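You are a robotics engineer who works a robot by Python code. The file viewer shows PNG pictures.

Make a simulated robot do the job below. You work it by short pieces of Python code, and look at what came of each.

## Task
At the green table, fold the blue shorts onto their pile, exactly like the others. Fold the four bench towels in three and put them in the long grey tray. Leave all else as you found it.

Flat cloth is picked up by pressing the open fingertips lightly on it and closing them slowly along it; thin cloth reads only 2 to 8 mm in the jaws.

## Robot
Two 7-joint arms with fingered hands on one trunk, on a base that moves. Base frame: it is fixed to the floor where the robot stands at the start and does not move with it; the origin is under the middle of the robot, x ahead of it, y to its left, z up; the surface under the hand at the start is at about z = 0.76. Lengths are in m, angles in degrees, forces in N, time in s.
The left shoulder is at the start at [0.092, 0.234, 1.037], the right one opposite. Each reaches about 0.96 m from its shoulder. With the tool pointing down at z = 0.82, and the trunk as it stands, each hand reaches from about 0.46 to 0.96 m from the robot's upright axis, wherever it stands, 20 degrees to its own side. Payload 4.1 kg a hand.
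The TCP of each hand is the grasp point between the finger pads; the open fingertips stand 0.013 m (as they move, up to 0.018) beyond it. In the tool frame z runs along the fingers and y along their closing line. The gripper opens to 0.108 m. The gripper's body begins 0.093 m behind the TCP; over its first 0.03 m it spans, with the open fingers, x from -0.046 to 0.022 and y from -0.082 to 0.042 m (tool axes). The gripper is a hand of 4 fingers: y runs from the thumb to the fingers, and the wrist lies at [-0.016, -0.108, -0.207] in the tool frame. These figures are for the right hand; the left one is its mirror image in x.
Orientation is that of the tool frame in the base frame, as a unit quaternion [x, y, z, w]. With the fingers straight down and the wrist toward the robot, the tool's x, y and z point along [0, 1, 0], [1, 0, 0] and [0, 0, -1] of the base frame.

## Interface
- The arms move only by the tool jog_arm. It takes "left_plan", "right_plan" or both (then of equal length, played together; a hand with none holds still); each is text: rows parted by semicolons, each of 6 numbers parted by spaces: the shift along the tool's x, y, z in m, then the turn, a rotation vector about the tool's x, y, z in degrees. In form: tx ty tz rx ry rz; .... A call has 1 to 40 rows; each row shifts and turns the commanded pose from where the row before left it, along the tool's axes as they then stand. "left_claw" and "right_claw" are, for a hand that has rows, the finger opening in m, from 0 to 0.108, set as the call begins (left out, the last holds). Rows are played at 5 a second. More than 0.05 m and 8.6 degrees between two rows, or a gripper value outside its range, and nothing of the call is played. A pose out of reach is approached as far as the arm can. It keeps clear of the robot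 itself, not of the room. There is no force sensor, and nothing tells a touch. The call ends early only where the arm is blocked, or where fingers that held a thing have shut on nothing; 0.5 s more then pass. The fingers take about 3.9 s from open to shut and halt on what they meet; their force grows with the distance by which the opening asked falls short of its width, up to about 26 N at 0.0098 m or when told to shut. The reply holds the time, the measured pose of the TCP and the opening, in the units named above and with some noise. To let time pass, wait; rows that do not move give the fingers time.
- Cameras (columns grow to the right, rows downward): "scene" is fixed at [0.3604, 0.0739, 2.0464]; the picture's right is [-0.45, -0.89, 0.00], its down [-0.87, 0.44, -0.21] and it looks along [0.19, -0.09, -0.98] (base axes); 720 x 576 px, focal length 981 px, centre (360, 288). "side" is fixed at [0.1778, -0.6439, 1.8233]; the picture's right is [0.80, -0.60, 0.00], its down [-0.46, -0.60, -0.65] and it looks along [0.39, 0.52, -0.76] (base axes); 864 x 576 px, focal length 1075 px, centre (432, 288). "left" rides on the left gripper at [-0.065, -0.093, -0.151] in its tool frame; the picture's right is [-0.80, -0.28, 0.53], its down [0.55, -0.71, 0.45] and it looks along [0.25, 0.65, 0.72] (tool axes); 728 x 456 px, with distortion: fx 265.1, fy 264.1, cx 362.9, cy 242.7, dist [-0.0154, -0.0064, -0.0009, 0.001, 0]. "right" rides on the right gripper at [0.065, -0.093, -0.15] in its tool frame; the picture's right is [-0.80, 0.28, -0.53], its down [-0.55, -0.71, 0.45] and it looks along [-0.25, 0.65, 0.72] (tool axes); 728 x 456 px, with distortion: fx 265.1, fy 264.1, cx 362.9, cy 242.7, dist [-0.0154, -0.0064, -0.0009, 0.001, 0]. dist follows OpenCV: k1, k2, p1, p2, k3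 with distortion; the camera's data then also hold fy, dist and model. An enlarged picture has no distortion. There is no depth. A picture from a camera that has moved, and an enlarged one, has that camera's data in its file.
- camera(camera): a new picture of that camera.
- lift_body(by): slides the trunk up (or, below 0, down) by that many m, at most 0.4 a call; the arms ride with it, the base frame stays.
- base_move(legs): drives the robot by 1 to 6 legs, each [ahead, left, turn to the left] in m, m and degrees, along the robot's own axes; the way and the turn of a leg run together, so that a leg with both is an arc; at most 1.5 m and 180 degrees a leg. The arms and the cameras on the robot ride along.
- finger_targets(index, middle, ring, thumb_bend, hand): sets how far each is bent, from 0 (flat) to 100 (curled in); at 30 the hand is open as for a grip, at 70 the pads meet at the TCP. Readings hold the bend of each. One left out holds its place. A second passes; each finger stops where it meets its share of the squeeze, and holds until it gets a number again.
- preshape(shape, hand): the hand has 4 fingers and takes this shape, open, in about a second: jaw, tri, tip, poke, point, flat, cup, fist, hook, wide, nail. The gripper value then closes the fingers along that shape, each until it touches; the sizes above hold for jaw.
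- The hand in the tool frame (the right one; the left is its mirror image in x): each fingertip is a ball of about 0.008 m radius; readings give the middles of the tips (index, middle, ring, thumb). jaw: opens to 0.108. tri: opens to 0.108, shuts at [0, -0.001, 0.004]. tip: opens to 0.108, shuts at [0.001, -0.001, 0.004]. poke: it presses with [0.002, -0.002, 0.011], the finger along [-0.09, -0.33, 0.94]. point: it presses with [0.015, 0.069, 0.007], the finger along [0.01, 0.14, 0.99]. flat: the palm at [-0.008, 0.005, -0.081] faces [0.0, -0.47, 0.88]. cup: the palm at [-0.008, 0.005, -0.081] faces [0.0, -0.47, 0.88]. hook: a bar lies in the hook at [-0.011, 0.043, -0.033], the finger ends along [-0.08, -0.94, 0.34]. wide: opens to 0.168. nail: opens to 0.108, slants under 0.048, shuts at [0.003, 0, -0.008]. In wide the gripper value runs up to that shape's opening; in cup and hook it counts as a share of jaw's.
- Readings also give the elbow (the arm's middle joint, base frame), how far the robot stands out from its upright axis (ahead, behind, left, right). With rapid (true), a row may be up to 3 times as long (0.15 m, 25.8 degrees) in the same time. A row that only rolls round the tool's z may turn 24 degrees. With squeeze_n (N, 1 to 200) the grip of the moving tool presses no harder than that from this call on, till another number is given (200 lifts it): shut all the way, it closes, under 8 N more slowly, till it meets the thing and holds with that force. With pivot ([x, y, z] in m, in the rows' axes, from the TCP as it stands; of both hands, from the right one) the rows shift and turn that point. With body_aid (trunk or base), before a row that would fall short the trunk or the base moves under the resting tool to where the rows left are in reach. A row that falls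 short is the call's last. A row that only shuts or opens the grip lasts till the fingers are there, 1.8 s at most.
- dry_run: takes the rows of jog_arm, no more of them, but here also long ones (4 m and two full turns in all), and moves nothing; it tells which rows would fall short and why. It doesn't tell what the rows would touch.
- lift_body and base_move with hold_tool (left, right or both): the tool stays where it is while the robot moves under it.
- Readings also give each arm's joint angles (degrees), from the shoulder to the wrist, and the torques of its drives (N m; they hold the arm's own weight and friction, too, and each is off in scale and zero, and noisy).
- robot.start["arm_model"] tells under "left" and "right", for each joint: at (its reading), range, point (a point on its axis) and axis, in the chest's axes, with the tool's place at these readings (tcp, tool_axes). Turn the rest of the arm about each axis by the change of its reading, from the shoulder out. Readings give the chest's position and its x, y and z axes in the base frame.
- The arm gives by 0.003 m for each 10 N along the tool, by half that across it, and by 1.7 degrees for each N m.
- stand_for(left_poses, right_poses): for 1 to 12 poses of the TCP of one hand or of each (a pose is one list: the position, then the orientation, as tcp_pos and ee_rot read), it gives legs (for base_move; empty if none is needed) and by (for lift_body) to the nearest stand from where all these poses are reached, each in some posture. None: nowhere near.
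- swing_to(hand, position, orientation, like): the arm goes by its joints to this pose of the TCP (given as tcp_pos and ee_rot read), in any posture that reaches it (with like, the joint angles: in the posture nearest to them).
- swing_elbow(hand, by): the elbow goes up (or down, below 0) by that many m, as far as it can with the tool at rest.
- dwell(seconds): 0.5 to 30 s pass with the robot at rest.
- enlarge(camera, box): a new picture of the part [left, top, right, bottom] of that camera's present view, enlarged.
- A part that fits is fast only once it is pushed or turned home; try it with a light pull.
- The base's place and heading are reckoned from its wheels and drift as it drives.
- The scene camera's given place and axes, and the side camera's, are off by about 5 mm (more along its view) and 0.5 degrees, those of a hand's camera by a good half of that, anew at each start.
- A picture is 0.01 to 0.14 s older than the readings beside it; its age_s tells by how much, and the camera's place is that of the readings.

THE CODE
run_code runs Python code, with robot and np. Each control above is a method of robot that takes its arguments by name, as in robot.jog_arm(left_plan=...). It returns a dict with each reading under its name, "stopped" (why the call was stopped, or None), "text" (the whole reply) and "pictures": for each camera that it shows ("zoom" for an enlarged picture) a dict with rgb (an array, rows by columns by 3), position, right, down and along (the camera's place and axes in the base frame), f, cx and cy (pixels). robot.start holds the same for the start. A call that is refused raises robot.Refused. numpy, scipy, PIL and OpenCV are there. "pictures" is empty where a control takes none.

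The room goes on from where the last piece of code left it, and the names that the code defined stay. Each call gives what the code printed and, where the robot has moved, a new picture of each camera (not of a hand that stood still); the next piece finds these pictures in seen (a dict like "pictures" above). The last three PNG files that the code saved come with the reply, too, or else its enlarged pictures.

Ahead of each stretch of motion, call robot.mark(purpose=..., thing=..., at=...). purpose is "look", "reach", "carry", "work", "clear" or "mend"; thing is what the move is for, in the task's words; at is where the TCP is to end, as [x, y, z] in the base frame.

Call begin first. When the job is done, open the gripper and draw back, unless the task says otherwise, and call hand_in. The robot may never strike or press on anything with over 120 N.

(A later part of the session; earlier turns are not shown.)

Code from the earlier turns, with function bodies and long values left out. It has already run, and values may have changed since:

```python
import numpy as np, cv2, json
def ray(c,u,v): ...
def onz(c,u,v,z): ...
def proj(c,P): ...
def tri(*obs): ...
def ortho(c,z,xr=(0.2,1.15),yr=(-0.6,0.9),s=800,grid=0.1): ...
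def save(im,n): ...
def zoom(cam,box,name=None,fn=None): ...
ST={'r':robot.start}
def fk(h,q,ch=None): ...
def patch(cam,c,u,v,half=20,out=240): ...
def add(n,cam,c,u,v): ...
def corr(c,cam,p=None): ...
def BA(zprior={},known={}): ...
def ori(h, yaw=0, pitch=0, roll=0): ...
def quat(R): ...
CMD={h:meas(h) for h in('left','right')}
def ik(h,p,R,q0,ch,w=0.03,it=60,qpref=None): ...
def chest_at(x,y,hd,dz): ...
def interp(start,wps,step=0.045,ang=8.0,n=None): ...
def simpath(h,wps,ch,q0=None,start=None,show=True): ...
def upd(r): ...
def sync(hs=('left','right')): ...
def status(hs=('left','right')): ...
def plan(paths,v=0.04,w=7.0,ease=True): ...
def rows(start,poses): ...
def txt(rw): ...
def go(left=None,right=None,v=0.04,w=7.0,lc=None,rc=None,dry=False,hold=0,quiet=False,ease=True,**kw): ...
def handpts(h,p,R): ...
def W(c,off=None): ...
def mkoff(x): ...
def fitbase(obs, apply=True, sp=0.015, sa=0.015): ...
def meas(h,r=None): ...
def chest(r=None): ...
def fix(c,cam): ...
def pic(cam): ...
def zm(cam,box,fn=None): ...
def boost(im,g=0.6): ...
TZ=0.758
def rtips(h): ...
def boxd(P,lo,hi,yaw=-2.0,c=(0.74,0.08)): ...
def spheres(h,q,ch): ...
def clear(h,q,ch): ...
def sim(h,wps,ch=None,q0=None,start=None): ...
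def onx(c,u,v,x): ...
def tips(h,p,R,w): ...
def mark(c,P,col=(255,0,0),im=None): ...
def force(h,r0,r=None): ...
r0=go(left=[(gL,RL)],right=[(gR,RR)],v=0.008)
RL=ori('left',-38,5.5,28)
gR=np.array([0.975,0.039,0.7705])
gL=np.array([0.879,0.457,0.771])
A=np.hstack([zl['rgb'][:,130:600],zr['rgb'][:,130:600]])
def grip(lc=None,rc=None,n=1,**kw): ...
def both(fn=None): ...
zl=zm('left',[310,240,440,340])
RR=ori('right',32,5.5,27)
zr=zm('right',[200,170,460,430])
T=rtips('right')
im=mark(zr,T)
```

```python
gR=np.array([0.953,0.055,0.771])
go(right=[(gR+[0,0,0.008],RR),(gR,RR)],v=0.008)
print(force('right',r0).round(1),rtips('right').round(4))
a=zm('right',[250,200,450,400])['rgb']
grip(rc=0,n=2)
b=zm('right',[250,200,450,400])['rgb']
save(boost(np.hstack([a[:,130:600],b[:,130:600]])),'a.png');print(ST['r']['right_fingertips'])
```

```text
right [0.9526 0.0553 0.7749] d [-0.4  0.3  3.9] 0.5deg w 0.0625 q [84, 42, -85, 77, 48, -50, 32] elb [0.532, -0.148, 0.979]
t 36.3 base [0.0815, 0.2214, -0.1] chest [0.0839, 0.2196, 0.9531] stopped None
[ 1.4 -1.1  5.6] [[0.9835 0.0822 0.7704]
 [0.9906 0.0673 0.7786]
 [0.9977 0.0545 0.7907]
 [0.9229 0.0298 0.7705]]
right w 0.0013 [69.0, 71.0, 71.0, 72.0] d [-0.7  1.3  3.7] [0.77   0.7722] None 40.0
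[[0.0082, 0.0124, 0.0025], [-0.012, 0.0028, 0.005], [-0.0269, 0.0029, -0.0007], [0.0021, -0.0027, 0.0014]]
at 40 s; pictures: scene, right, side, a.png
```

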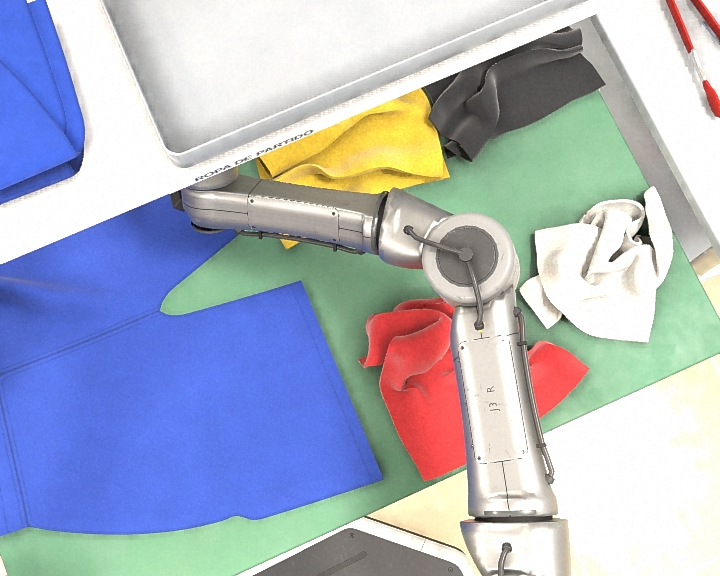

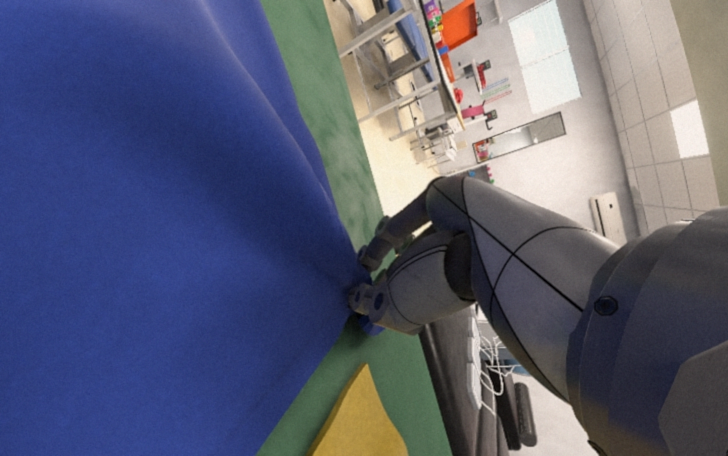

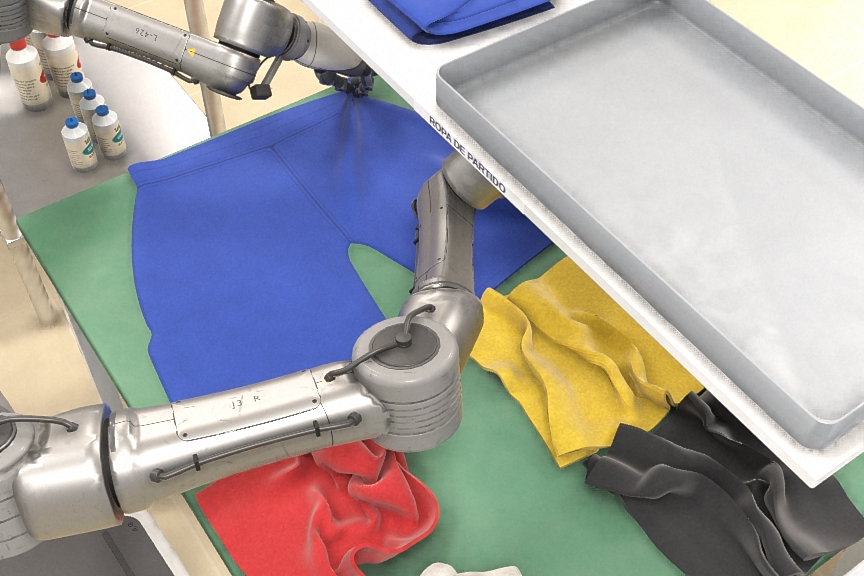

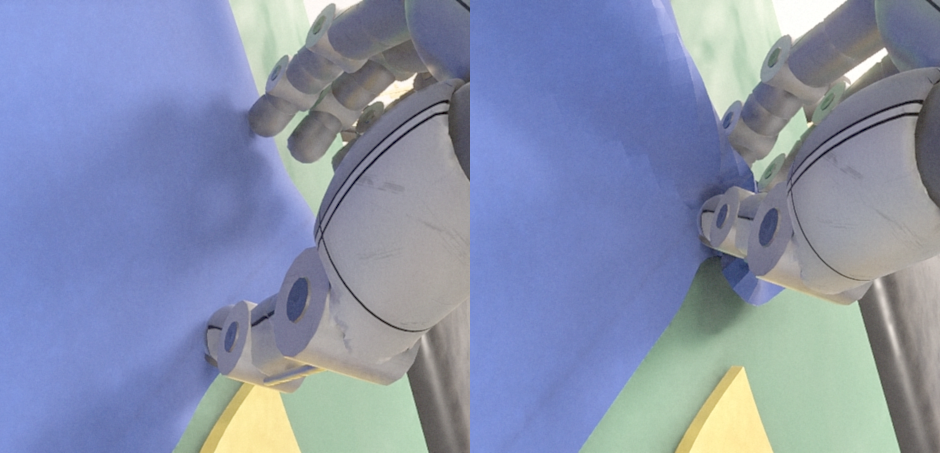

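```python
PL=[((0.872,0.457,0.788),ori('left',-38,12,28)),((0.85,0.458,0.815),ori('left',-38,20,28)),((0.815,0.459,0.85),ori('left',-38,26,28)),((0.785,0.46,0.868),ori('left',-38,28,28))]
PR=[((0.942,0.055,0.788),ori('right',32,13,28)),((0.905,0.056,0.822),ori('right',32,23,30)),((0.845,0.058,0.865),ori('right',32,31,30)),((0.775,0.06,0.895),ori('right',32,31,30))]
sim('left',PL);sim('right',PR)
robot.mark(purpose='work',thing='blue shorts, fold leg on leg',at=[0.47,0.062,0.79])
go(left=PL[:2],right=PR[:2],v=0.02,w=5)
both('a.png')
```

```text
left [0.872 0.457 0.788] err 0.000 [ 73.  62. -78. 102.  36. -46.  37.] elb [0.45 0.71 0.97] wr [0.706 0.481 0.952] clr (0.02, 0)
left [0.85  0.458 0.815] err 0.000 [ 68.  67. -73. 108.  26. -44.  45.] elb [0.43 0.74 0.96] wr [0.668 0.495 0.957] clr (0.034, 0)
left [0.815 0.459 0.85 ] err 0.000 [ 64.  72. -68. 117.  19. -45.  52.] elb [0.4  0.76 0.96] wr [0.622 0.505 0.974] clr (0.019, 18)
left [0.785 0.46  0.868] err 0.000 [ 63.  75. -66. 123.  17. -47.  55.] elb [0.38 0.78 0.97] wr [0.588 0.509 0.985] clr (0.024, 18)
right [0.942 0.055 0.788] err 0.000 [ 81.  45. -83.  83.  36. -48.  43.] elb [ 0.52 -0.18  0.97] wr [0.772 0.047 0.949] clr (0.015, 0)
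right [0.905 0.056 0.822] err 0.000 [ 76.  51. -79.  96.  19. -53.  55.] elb [ 0.49 -0.22  0.95] wr [0.711 0.04  0.952] clr (0.013, 0)
right [0.845 0.058 0.865] err 0.000 [ 73.  58. -75. 111.  10. -60.  63.] elb [ 0.47 -0.26  0.95] wr [0.637 0.034 0.97 ] clr (0.019, 0)
right [0.775 0.06  0.895] err 0.000 [ 74.  63. -73. 126.  12. -69.  64.] elb [ 0.45 -0.28  0.98] wr [0.567 0.036 1.   ] clr (0.008, 18)
left [0.8501 0.4582 0.8144] d [ 0.1  0.2 -0.6] 0.3deg w 0.0 q [68, 67, -72, 110, 26, -45, 45] elb [0.424, 0.743, 0.958]
right [0.9052 0.0563 0.8219] d [ 0.2  0.3 -0.1] 0.4deg w 0.0011 q [76, 52, -79, 98, 19, -53, 55] elb [0.496, -0.22, 0.957]
t 41.7 base [0.0814, 0.2214, -0.1] chest [0.0855, 0.2196, 0.9531] stopped None
at 42 s; pictures: scene, right, left, side, a.png
```

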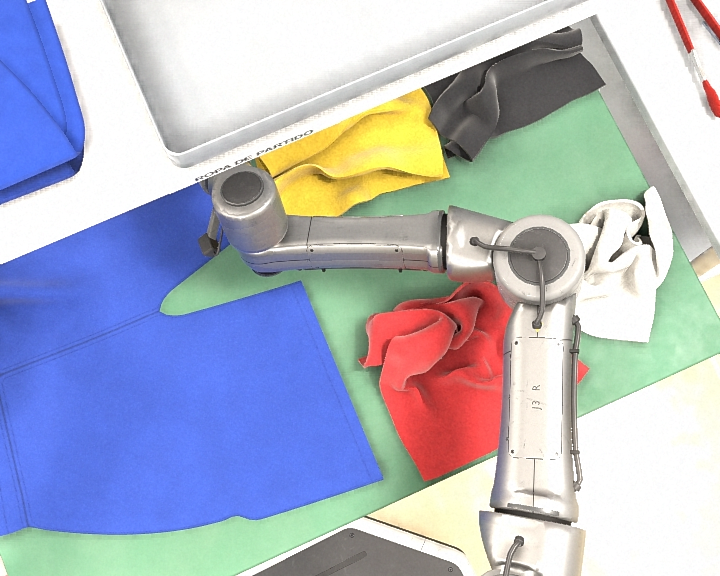

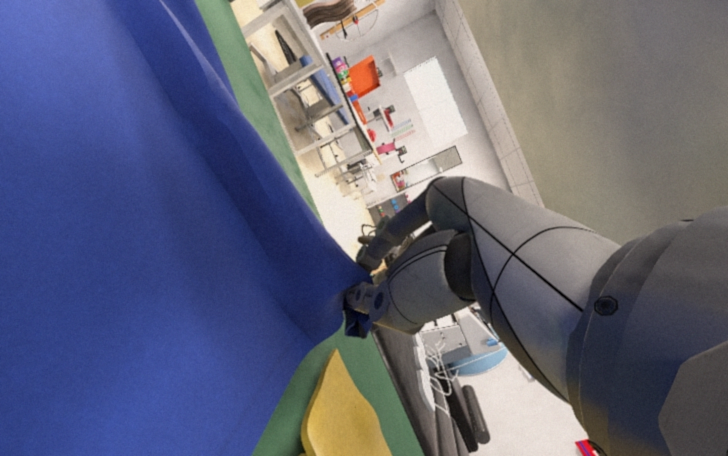

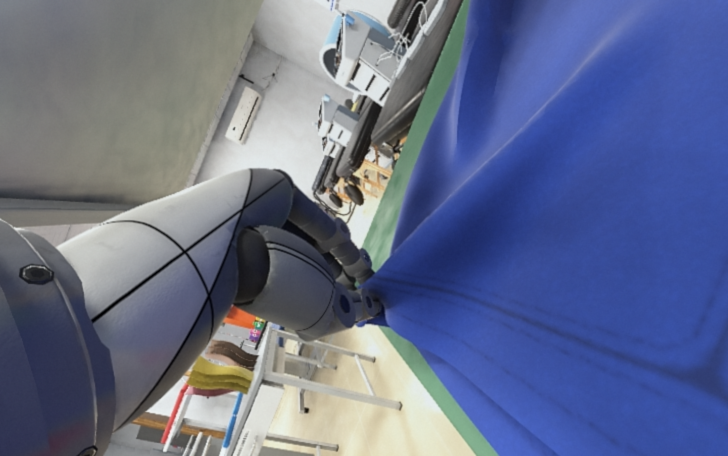

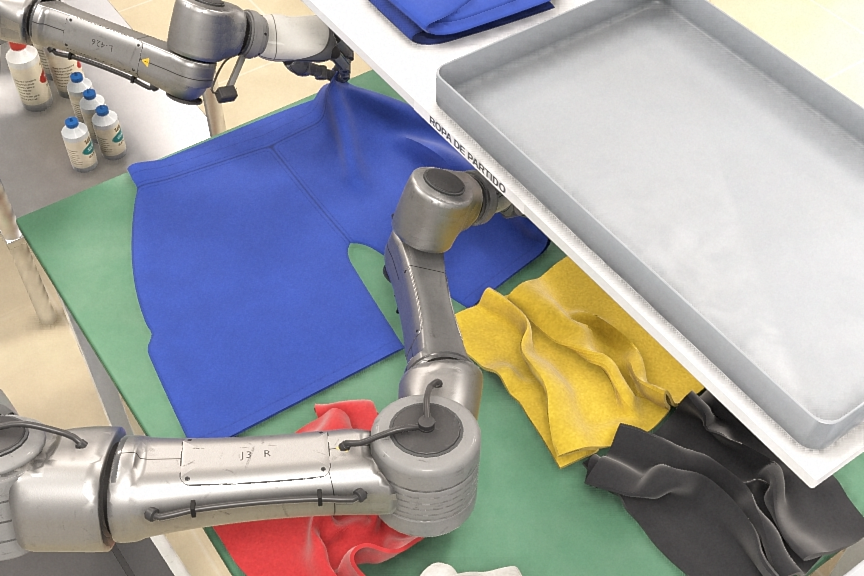

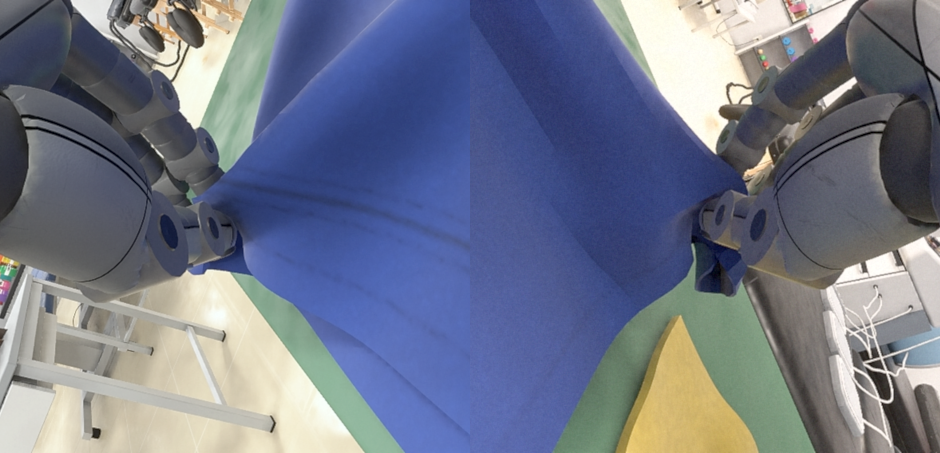

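```python
PR[3]=((0.775,0.058,0.89),ori('right',32,31,30))
go(left=PL[2:],right=PR[2:],v=0.025,w=5)
r=upd(robot.base_move(legs=[[-0.15,0,0]])); sync(); status()
```

```text
left [0.7855 0.4599 0.867 ] d [ 0.5 -0.1 -1. ] 0.4deg w 0.0 q [63, 76, -66, 124, 17, -48, 55] elb [0.376, 0.779, 0.97]
right [0.7745 0.0582 0.8892] d [-0.5  0.2 -0.8] 0.4deg w 0.0011 q [74, 64, -74, 127, 12, -69, 65] elb [0.449, -0.281, 0.975]
t 43.7 base [0.0814, 0.2214, -0.1] chest [0.0848, 0.2195, 0.9514] stopped None
left [0.6362 0.4609 0.8672] d [0. 0. 0.] 0.0deg w 0.0 q [63, 76, -66, 124, 17, -48, 55] elb [0.226, 0.7801, 0.969]
right [0.6254 0.0591 0.889 ] d [0. 0. 0.] 0.0deg w 0.0011 q [74, 63, -74, 127, 12, -69, 65] elb [0.3, -0.281, 0.975]
t 45.7 base [-0.0711, 0.2205, -0.0] chest [-0.0645, 0.2198, 0.9513] stopped None
at 46 s; pictures: scene, right, left, side
```

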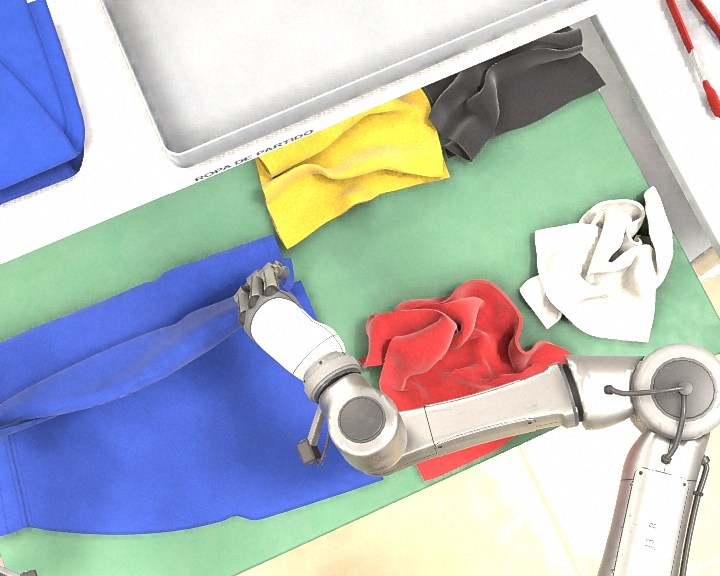

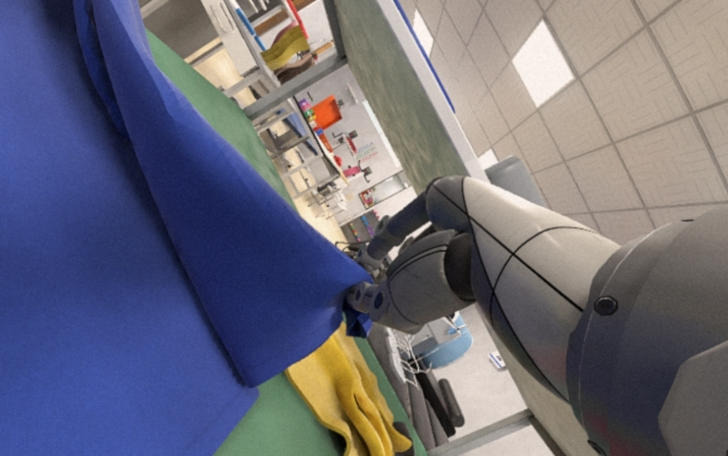

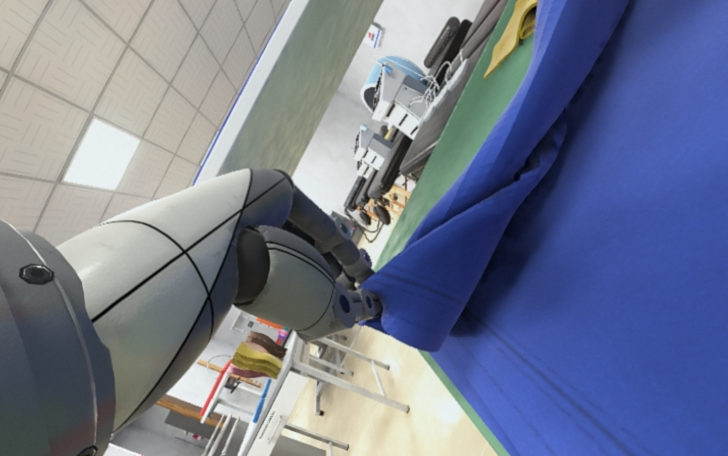

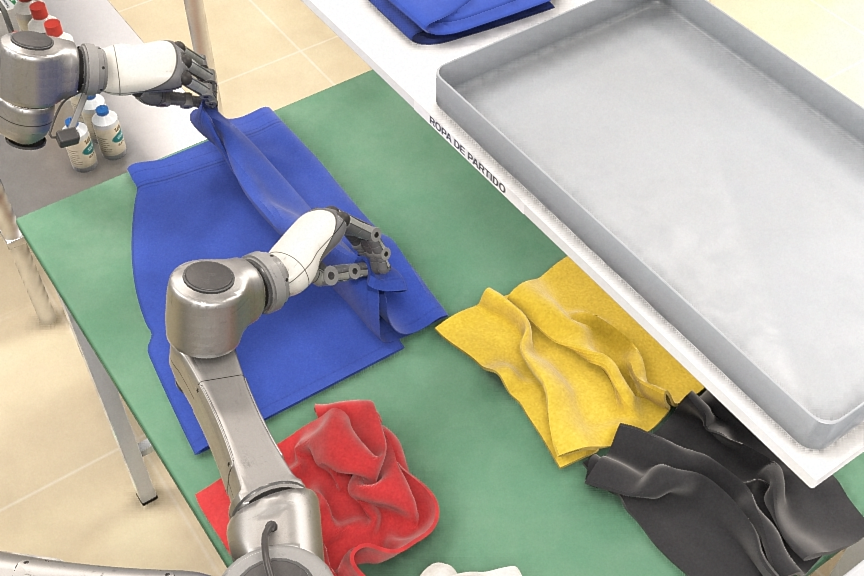

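```python
def views(xr=(0.3,0.85),yr=(-0.08,0.58),z=0.762,s=900,fn='a.png',g=1.0):
    sc=pic('scene');sd=pic('side')
    im=np.hstack([ortho(sc,z,xr,yr,s,0.05),ortho(sd,z,xr,yr,s,0.05)]); save(boost(im,g) if g!=1 else im,fn); return sc,sd
def tclear(h,q,ch):
    P,r=spheres(h,q,ch); d=boxd(P,[0.345,-0.47,0.70],[1.13,0.505,TZ])-r; d[11:17]=9
    return round(float(d.min()),3),int(d.argmin())
def sim(h,wps,ch=None,q0=None,start=None):
    ch=ch or chest(); q=np.array(ST['r'][h+'_joint angles'] if q0 is None else q0,float); cur=start or (CMD[h] if q0 is None else fk(h,q,ch)[:2])
    for p,R in wps:
        p=cur[0] if p is None else np.array(p,float); R=cur[1] if R is None else R; cl=(9,0);tc=(9,0);em=0
        for pp,RR in interp(cur,[(p,R)],0.02,5): q,e=ik(h,pp,RR,q,ch); cl=min(cl,clear(h,q,ch)); tc=min(tc,tclear(h,q,ch)); em=max(em,e)
        cur=(p,R); pts=fk(h,q,ch)[2]
        print(h[0],p.round(3),'e%.3f'%em,q.round(0).astype(int),'elb',pts[3].round(2),'wr',pts[5].round(2),'shelf',cl,'table',tc)
    return q
views()
PL=[((0.59,0.462,0.845),ori('left',-38,26,28)),((0.555,0.464,0.805),ori('left',-38,22,28))]
PR=[((0.53,0.06,0.865),ori('right',32,26,30)),((0.46,0.063,0.81),ori('right',32,20,30))]
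sim('left',PL);sim('right',PR)
```

```text
l [0.59  0.462 0.845] e0.000 [ 59  79 -67 131  14 -51  57] elb [0.21 0.79 0.97] wr [0.4  0.51 0.97] shelf (0.113, 14) table (0.077, 2)
l [0.555 0.464 0.805] e0.000 [ 56  80 -69 135  12 -54  58] elb [0.2  0.8  0.96] wr [0.37 0.5  0.94] shelf (0.163, 14) table (0.056, 2)
r [0.53  0.06  0.865] e0.000 [ 72  66 -75 142  13 -82  66] elb [ 0.28 -0.3   0.97] wr [0.33 0.04 0.99] shelf (0.103, 14) table (0.097, 2)
r [0.46  0.063 0.81 ] e0.000 [  27   -5  -21  144  -18 -108  -20] elb [0.2  0.04 0.62] wr [0.27 0.05 0.95] shelf (0.192, 12) table (-0.017, 4)
at 46 s; pictures: a.png
```

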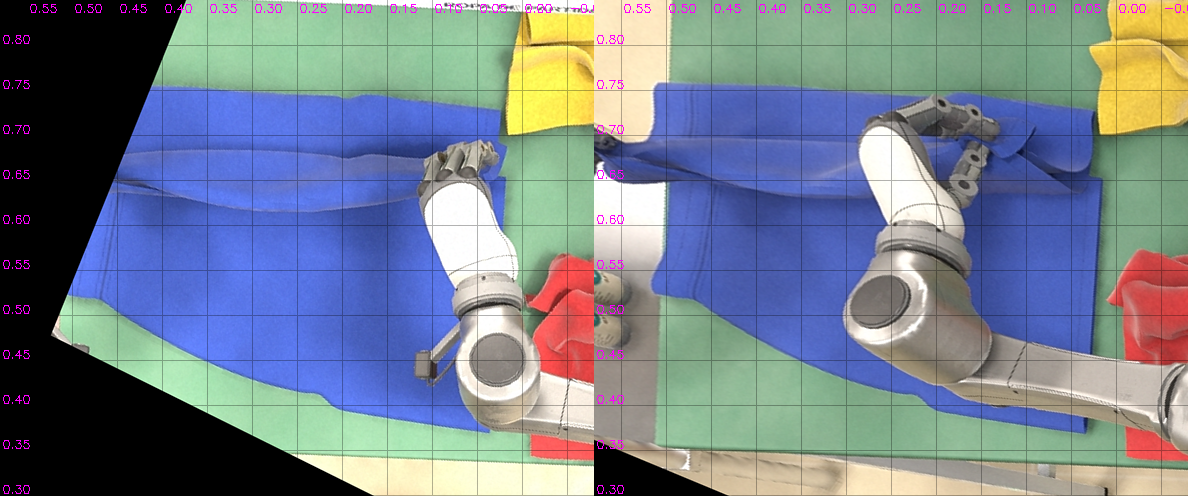

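```python
r=upd(robot.base_move(legs=[[-0.09,0,0]],hold_tool='left')); sync(); status()
PL=[((0.595,0.462,0.845),ori('left',-38,26,28)),((0.56,0.464,0.81),ori('left',-38,22,28))]
PR=[((0.495,0.061,0.855),ori('right',32,26,30)),((0.462,0.063,0.815),ori('right',32,22,30))]
sim('left',PL);sim('right',PR)
go(left=PL,right=PR,v=0.02,w=5)
views()
```

```text
left [0.6333 0.4617 0.8674] d [0. 0. 0.] 0.0deg w 0.0 q [67, 67, -67, 106, 23, -41, 47] elb [0.183, 0.744, 0.957]
right [0.533  0.0602 0.8891] d [0. 0. 0.] 0.0deg w 0.0013 q [74, 64, -74, 127, 12, -69, 65] elb [0.208, -0.28, 0.975]
t 48.9 base [-0.1659, 0.2192, 0.1] chest [-0.1567, 0.22, 0.9514] stopped None
l [0.595 0.462 0.845] e0.000 [ 64  69 -67 113  20 -44  49] elb [0.17 0.76 0.95] wr [0.4  0.51 0.97] shelf (0.114, 14) table (0.08, 2)
l [0.56  0.464 0.81 ] e0.000 [ 62  71 -69 118  19 -47  50] elb [0.16 0.77 0.95] wr [0.37 0.5  0.95] shelf (0.158, 14) table (0.062, 2)
r [0.495 0.061 0.855] e0.000 [ 73  64 -76 132  13 -74  65] elb [ 0.2  -0.28  0.97] wr [0.3  0.04 0.98] shelf (0.173, 12) table (0.105, 2)
r [0.462 0.063 0.815] e0.000 [ 70  63 -79 136  12 -79  65] elb [ 0.2  -0.28  0.95] wr [0.27 0.05 0.95] shelf (0.225, 12) table (0.104, 2)
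left [0.5598 0.4646 0.8095] d [-0.2  0.6 -0.5] 0.3deg w 0.0 q [61, 72, -68, 119, 19, -48, 50] elb [0.15, 0.769, 0.944]
right [0.4622 0.0632 0.8148] d [ 0.2  0.2 -0.2] 0.1deg w 0.0013 q [71, 63, -79, 137, 12, -80, 65] elb [0.206, -0.282, 0.953]
t 50.8 base [-0.1659, 0.2192, 0.1] chest [-0.1571, 0.2201, 0.9493] stopped None
at 51 s; pictures: scene, right, left, side, a.png
```

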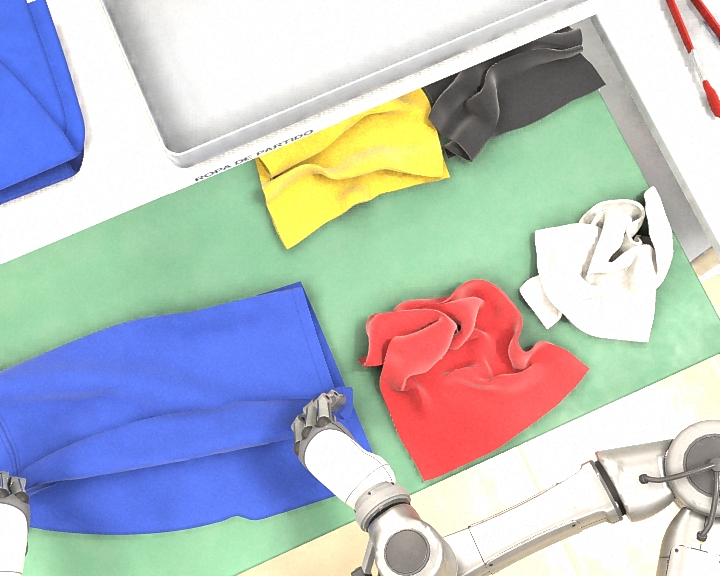

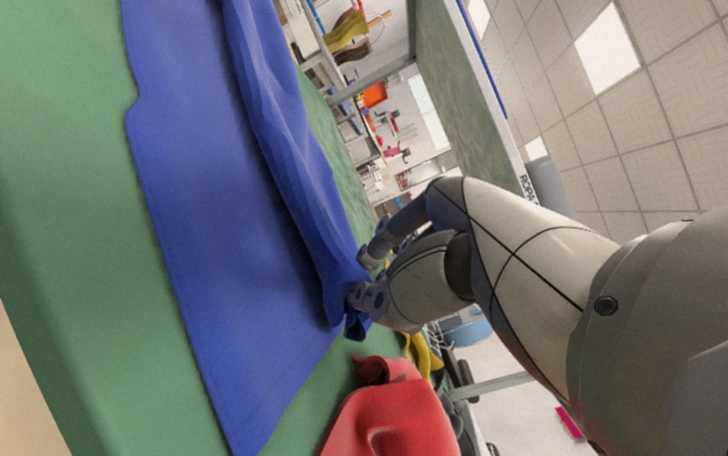

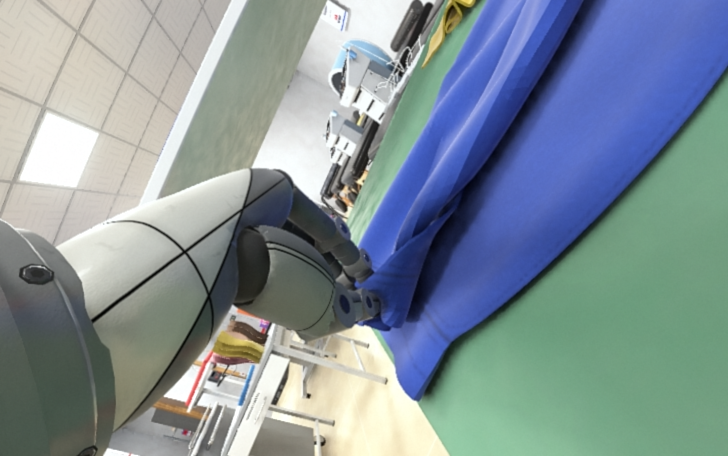

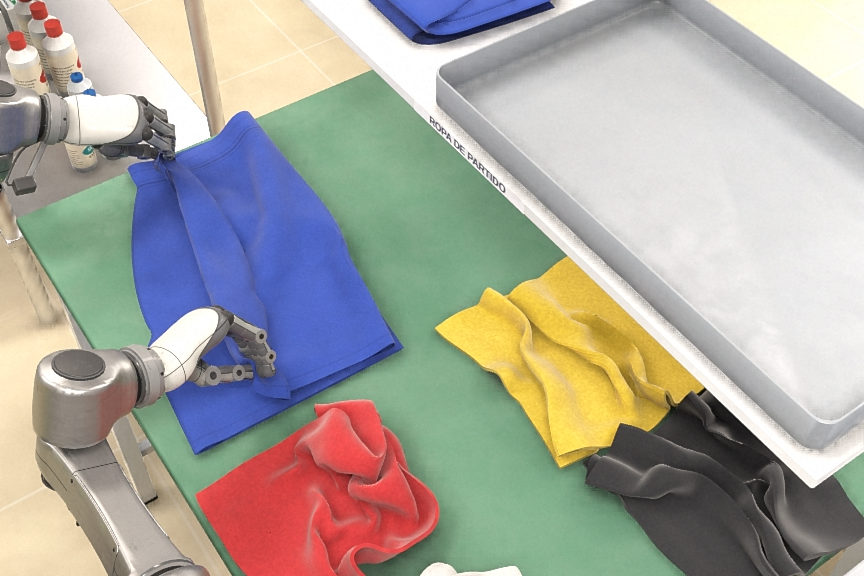

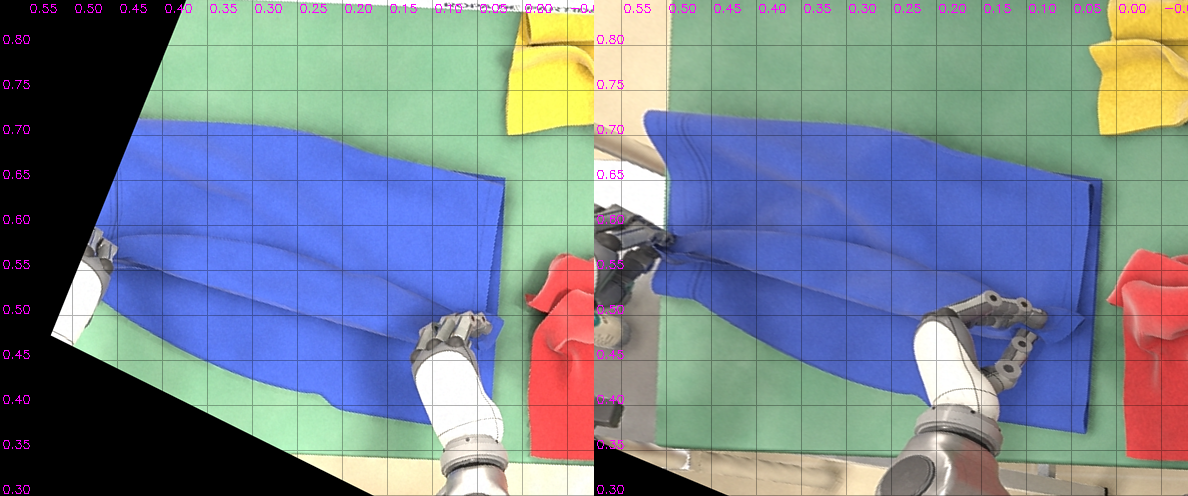

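```python
go(left=[((0.552,0.464,0.792),ori('left',-38,22,28))],right=[((0.442,0.062,0.792),ori('right',32,22,30))],v=0.012)
robot.mark(purpose='clear',thing='blue shorts',at=[0.44,0.06,0.82])
grip(0.05,0.05,n=1)
go(left=[((0.55,0.464,0.822),ori('left',-34,16,22))],right=[((0.44,0.064,0.822),ori('right',28,16,24))],v=0.015)
views()
```

```text
left [0.5514 0.4643 0.7924] d [-0.6  0.3  0.4] 0.3deg w 0.0 q [59, 71, -68, 120, 15, -48, 52] elb [0.146, 0.771, 0.935]
right [0.4417 0.0622 0.7925] d [-0.3  0.2  0.5] 0.1deg w 0.0011 q [67, 62, -81, 139, 7, -82, 67] elb [0.202, -0.285, 0.9351]
t 52.4 base [-0.1659, 0.2192, 0.1] chest [-0.1573, 0.22, 0.9516] stopped None
left w 0.0503 [51.0, 51.0, 51.0, 50.0] d [-0.5  0.2  0.2] [0.7981 0.7785] None 53.6
right w 0.0511 [52.0, 51.0, 51.0, 50.0] d [-0.3 -0.   0.4] [0.7971 0.7786] None 53.6
left [0.55   0.4639 0.8219] d [ 0.  -0.1 -0.1] 0.2deg w 0.0503 q [68, 73, -70, 120, 35, -51, 46] elb [0.157, 0.764, 0.9779]
right [0.4399 0.0648 0.8225] d [-0.1  0.8  0.5] 0.2deg w 0.0511 q [73, 63, -75, 140, 25, -83, 66] elb [0.207, -0.281, 0.97]
t 54.9 base [-0.1659, 0.2192, 0.1] chest [-0.1572, 0.22, 0.9514] stopped None
at 55 s; pictures: scene, right, left, side, a.png
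```

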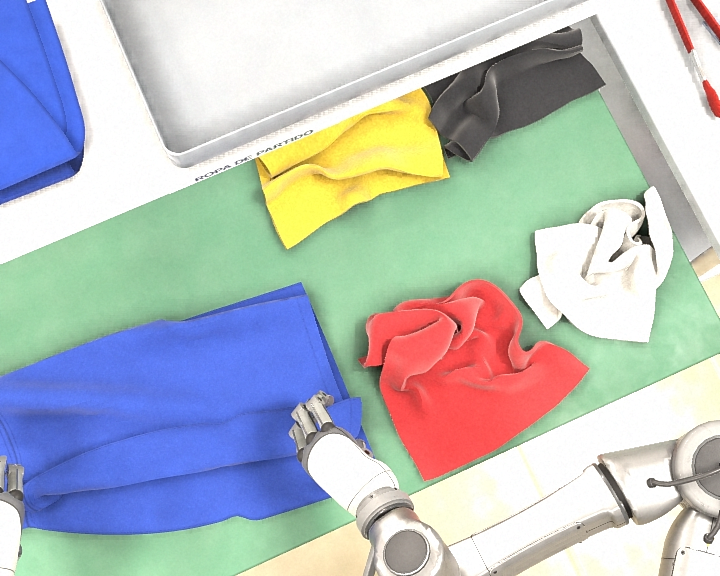

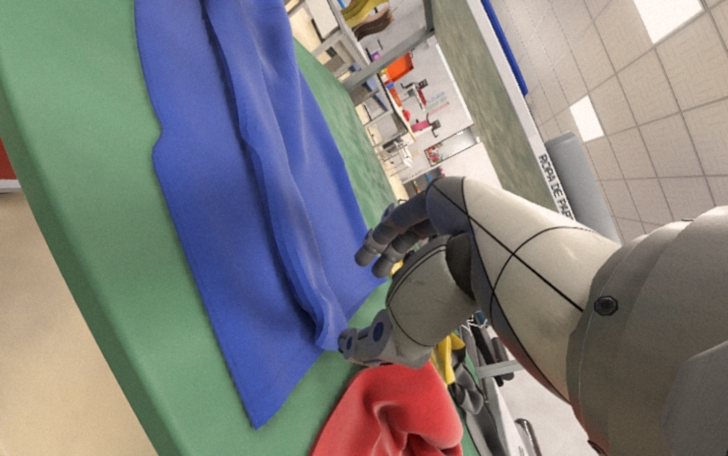

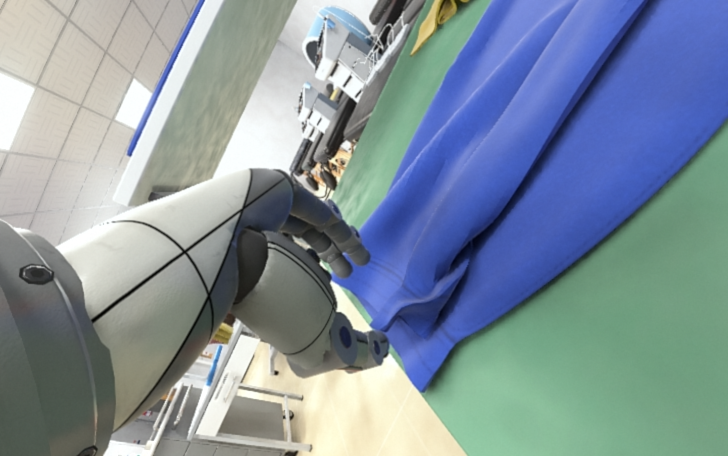

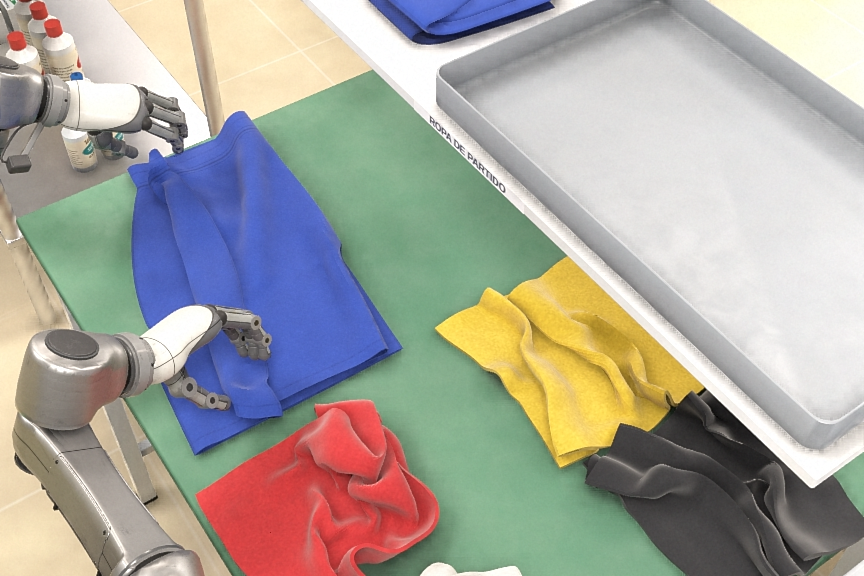

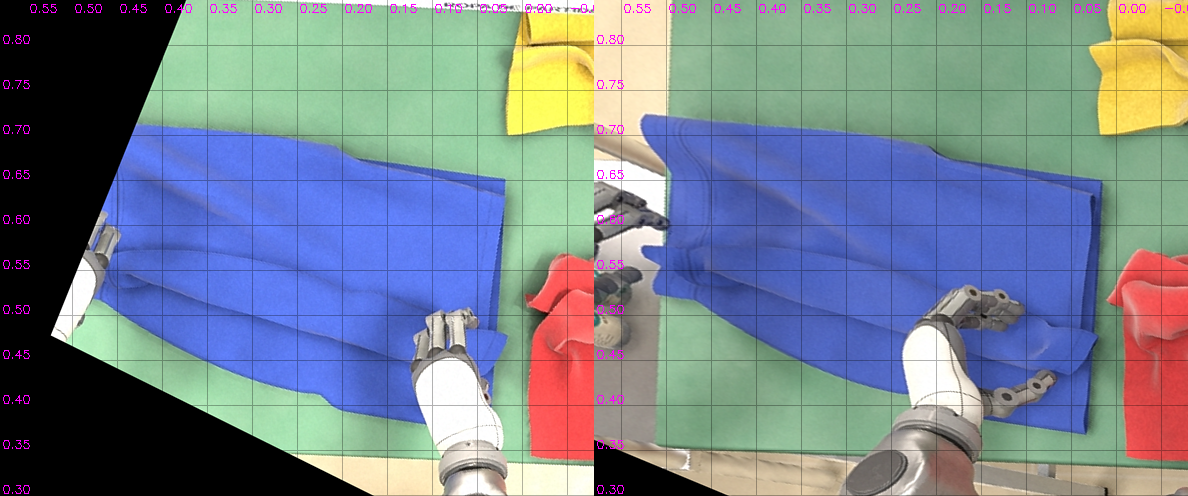

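```python
a=zm('side',[170,300,420,467]);save(boost(a['rgb'],0.7),'a.png')
b=zm('side',[110,100,320,240]);save(boost(b['rgb'],0.7),'b.png')
c=zm('scene',[170,270,400,454]);save(c['rgb'],'c.png')
```

```text
at 55 s; pictures: a.png, b.png, c.png
```

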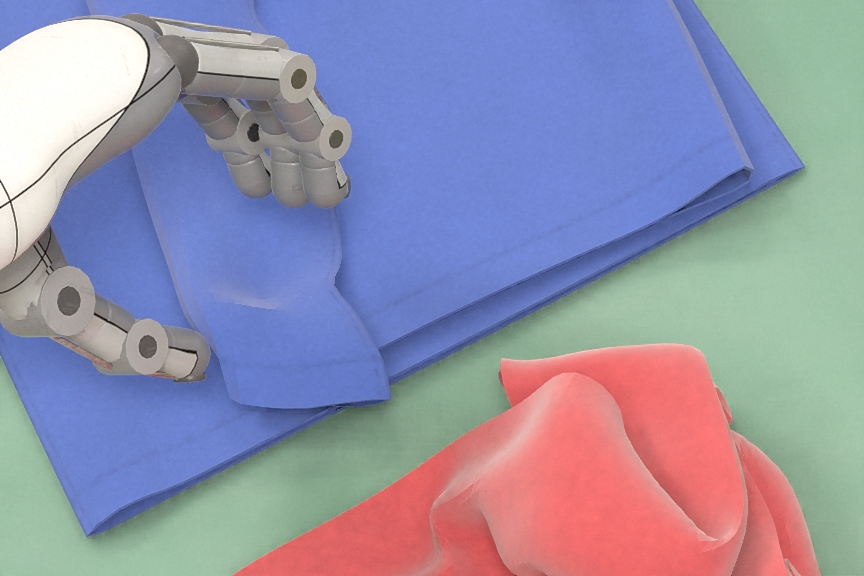

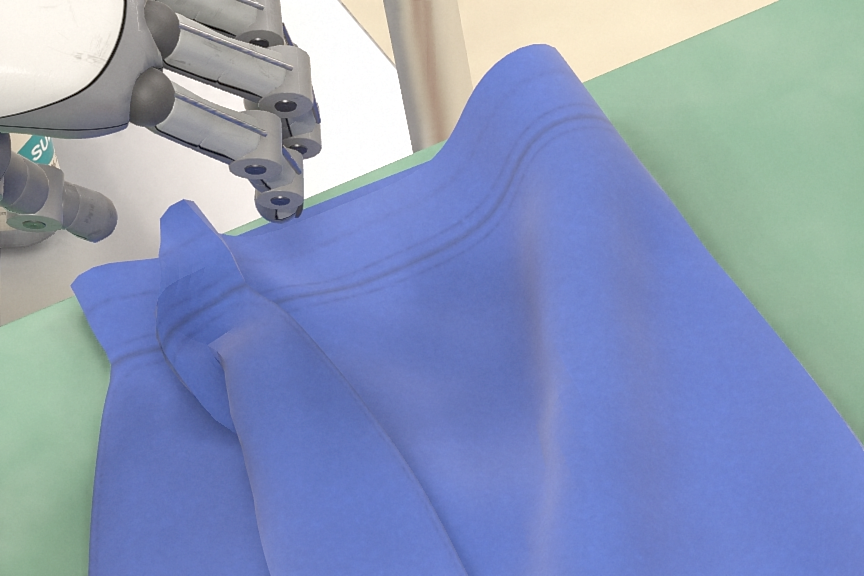

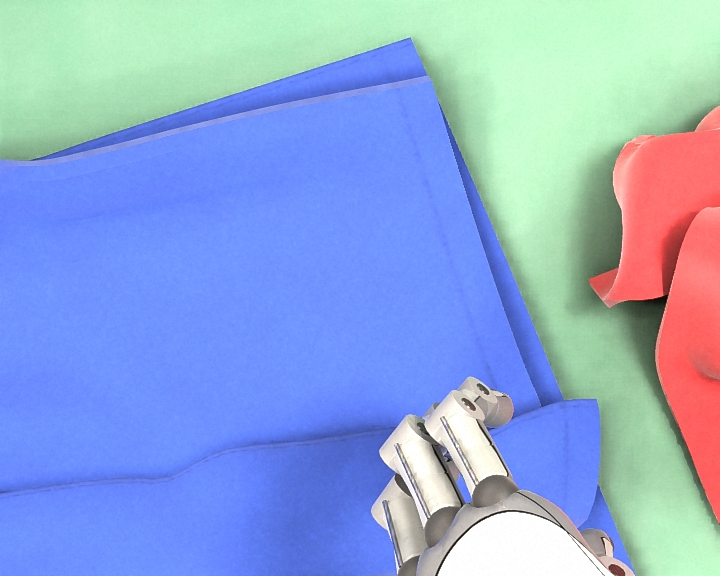

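```python
print('flap corner',tri((a,389,400),(c,597,399)))
print('upper inner corner',tri((a,752,169),(c,429,77)))
print('lower inner corner',tri((a,805,167),(c,410,38)))
print('upper hem at flap',tri((a,380,349),(c,541,408)))
rk=pic('right');lk=pic('left')
def tcp_for(h,tip,R,w=0.108,x=-0.005):
    s=1 if h=='right' else -1
    return np.array(tip)-R@np.array([s*x,w/2+0.008,0.004])
Rs_r=ori('right',-8,-13,0); Rs_l=ori('left',-14,-13,0)
zs=0.780
PR=[(tcp_for('right',(0.53,0.10,0.81),Rs_r),Rs_r),(tcp_for('right',(0.525,0.10,zs),Rs_r),Rs_r),(tcp_for('right',(0.37,0.115,zs),Rs_r),Rs_r)]
PL=[(tcp_for('left',(0.60,0.34,0.81),Rs_l),Rs_l),(tcp_for('left',(0.595,0.34,zs),Rs_l),Rs_l),(tcp_for('left',(0.44,0.37,zs),Rs_l),Rs_l)]
sim('right',PR);sim('left',PL)
```

```text
flap corner (array([0.476 , 0.0165, 0.7673]), [0.0005, 0.0005])
upper inner corner (array([0.63  , 0.0198, 0.7726]), [0.0001, 0.0001])
lower inner corner (array([0.6525, 0.0189, 0.757 ]), [0.0001, 0.0001])
upper hem at flap (array([0.4845, 0.0386, 0.7639]), [0.0007, 0.0007])
r [0.472 0.113 0.828] e0.000 [ 83  50 -65 113  72 -93  86] elb [ 0.26 -0.2   1.  ] wr [0.41 0.11 1.05] shelf (0.224, 17) table (0.146, 2)
r [0.467 0.113 0.798] e0.000 [ 80  50 -67 115  69 -92  88] elb [ 0.26 -0.2   0.98] wr [0.41 0.11 1.02] shelf (0.233, 17) table (0.138, 18)
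r [0.312 0.128 0.798] e0.000 [  80   53  -65  143   73 -101  111] elb [ 0.25 -0.22  0.99] wr [0.25 0.12 1.02] shelf (0.26, 17) table (0.138, 17)
l [0.541 0.35  0.828] e0.000 [ 86  52 -71  99  78 -77  53] elb [0.26 0.64 1.02] wr [0.49 0.38 1.05] shelf (0.167, 18) table (0.119, 2)
l [0.536 0.35  0.798] e0.000 [ 84  52 -72 101  75 -75  55] elb [0.26 0.64 1.  ] wr [0.48 0.38 1.02] shelf (0.178, 18) table (0.138, 17)
l [0.381 0.38  0.798] e0.000 [ 80  68 -69 134  73 -79  72] elb [0.2  0.73 1.01] wr [0.33 0.41 1.02] shelf (0.205, 18) table (0.137, 17)
at 55 s; pictures: none, as the robot has not moved
```

```python
robot.mark(purpose='mend',thing='blue shorts, folded-back outer seam',at=[0.32,0.125,0.795])
zs=0.7765
go(right=[(tcp_for('right',(0.515,0.095,0.815),Rs_r),ori('right',0,-8,5)),(tcp_for('right',(0.525,0.10,0.79),Rs_r),Rs_r),(tcp_for('right',(0.52,0.10,zs),Rs_r),Rs_r)],
   left=[(tcp_for('left',(0.595,0.37,0.825),Rs_l),ori('left',-18,-8,5)),(tcp_for('left',(0.597,0.35,0.795),Rs_l),Rs_l),(tcp_for('left',(0.59,0.35,zs+0.001),Rs_l),Rs_l)],lc=0.108,rc=0.108,v=[0.03,0.02,0.008])
print(rtips('right').round(4),rtips('left').round(4))
go(right=[(tcp_for('right',(0.46,0.107,zs),Rs_r),Rs_r)],left=[(tcp_for('left',(0.532,0.362,zs+0.001),Rs_l),Rs_l)],v=0.012)
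views()
```

```text
left [0.5307 0.3596 0.7954] d [-0.3  0.   0.1] 0.2deg w 0.1049 q [83, 54, -72, 103, 75, -74, 55] elb [0.254, 0.658, 1.008]
right [0.462  0.1142 0.7952] d [0.2 0.9 0.9] 0.2deg w 0.1051 q [79, 49, -66, 117, 67, -93, 89] elb [0.265, -0.203, 0.977]
t 58.3 base [-0.1659, 0.2192, 0.1] chest [-0.1564, 0.2199, 0.9579] stopped None
[[0.5215 0.1152 0.7776]
 [0.5179 0.0974 0.7776]
 [0.5181 0.0781 0.7804]
 [0.4016 0.1153 0.8063]] [[0.5853 0.3377 0.7776]
 [0.5896 0.3552 0.7762]
 [0.5961 0.3728 0.781 ]
 [0.4744 0.3814 0.807 ]]
left [0.4724 0.3714 0.7955] d [-0.6 -0.1  0.2] 0.2deg w 0.1049 q [81, 60, -71, 116, 73, -76, 62] elb [0.228, 0.694, 1.011]
right [0.4016 0.121  0.7951] d [-0.2  0.8  0.8] 0.3deg w 0.1051 q [78, 51, -65, 128, 68, -98, 98] elb [0.259, -0.214, 0.975]
t 60.2 base [-0.1659, 0.2192, 0.1] chest [-0.1567, 0.2199, 0.9579] stopped None
at 60 s; pictures: scene, right, left, side, a.png
```

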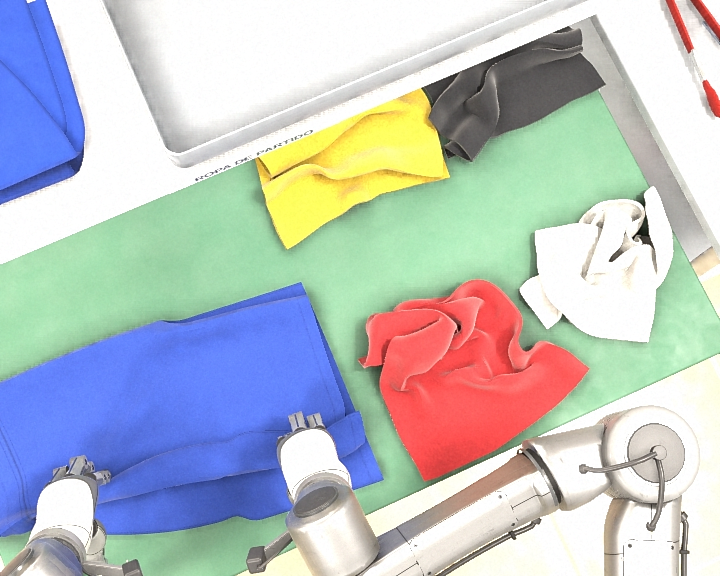

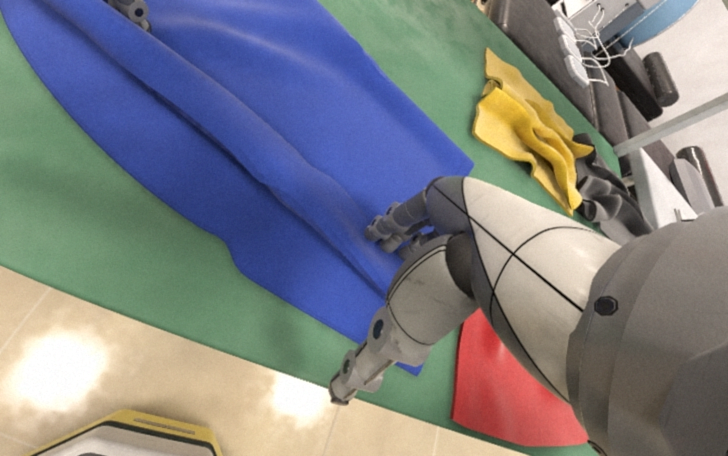

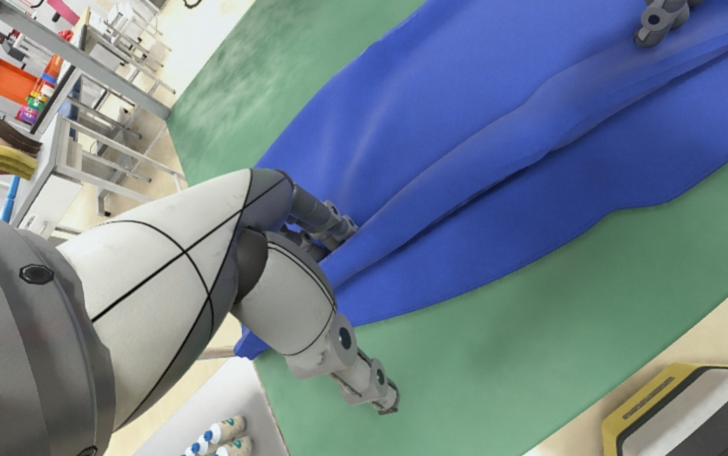

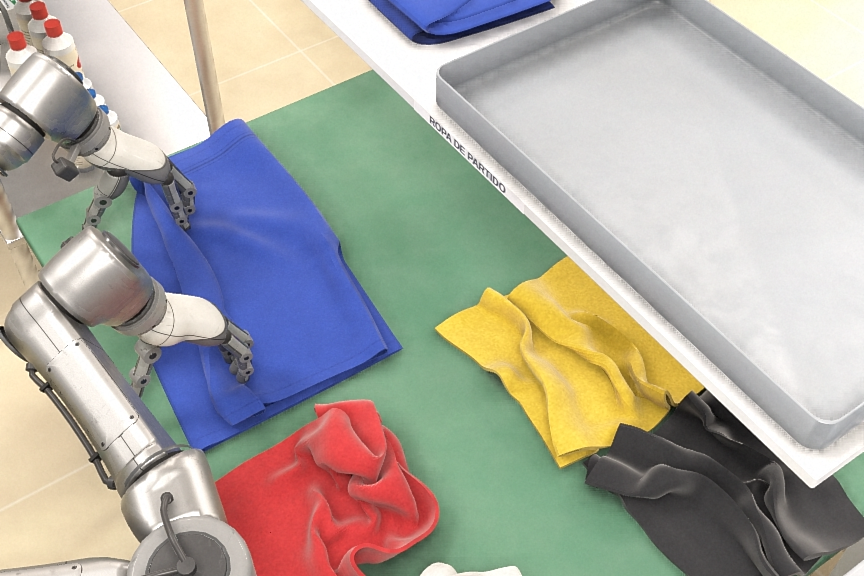

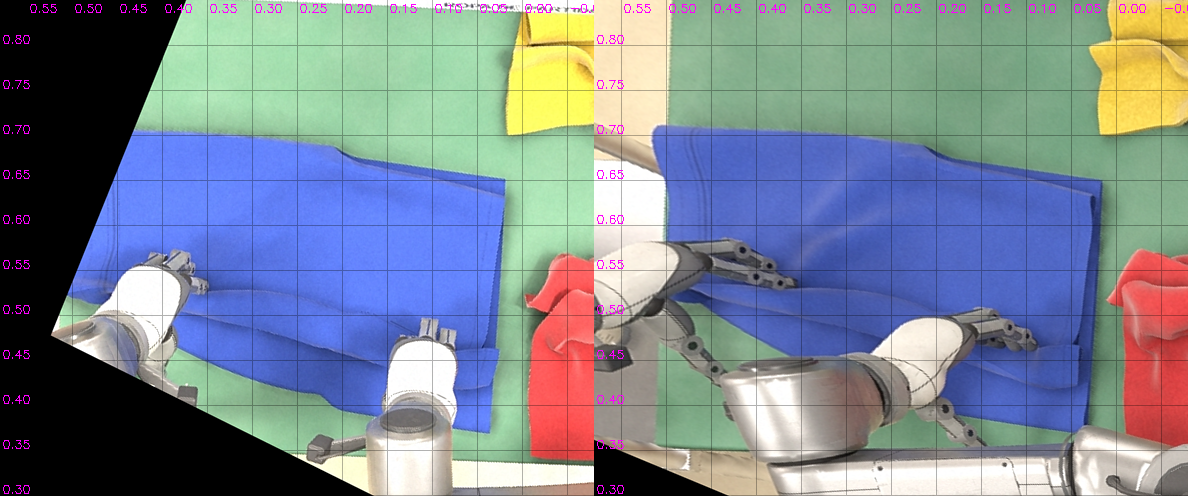

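```python
go(right=[(tcp_for('right',(0.425,0.111,zs),Rs_r),Rs_r),(tcp_for('right',(0.395,0.114,zs+0.008),Rs_r),Rs_r)],
   left=[(tcp_for('left',(0.505,0.366,zs+0.004),Rs_l),Rs_l),(tcp_for('left',(0.478,0.37,zs+0.014),Rs_l),Rs_l)],v=0.012)
views()
```

```text
left [0.419  0.3793 0.8089] d [-0.  -0.3  0.6] 0.1deg w 0.1049 q [81, 66, -69, 127, 75, -78, 67] elb [0.205, 0.718, 1.018]
right [0.3366 0.1282 0.8025] d [-0.1  1.   0.2] 0.3deg w 0.1051 q [82, 54, -66, 139, 74, -99, 109] elb [0.255, -0.218, 0.999]
t 62.0 base [-0.1659, 0.2192, 0.1] chest [-0.1573, 0.22, 0.9501] stopped None
at 62 s; pictures: scene, right, left, side, a.png
```

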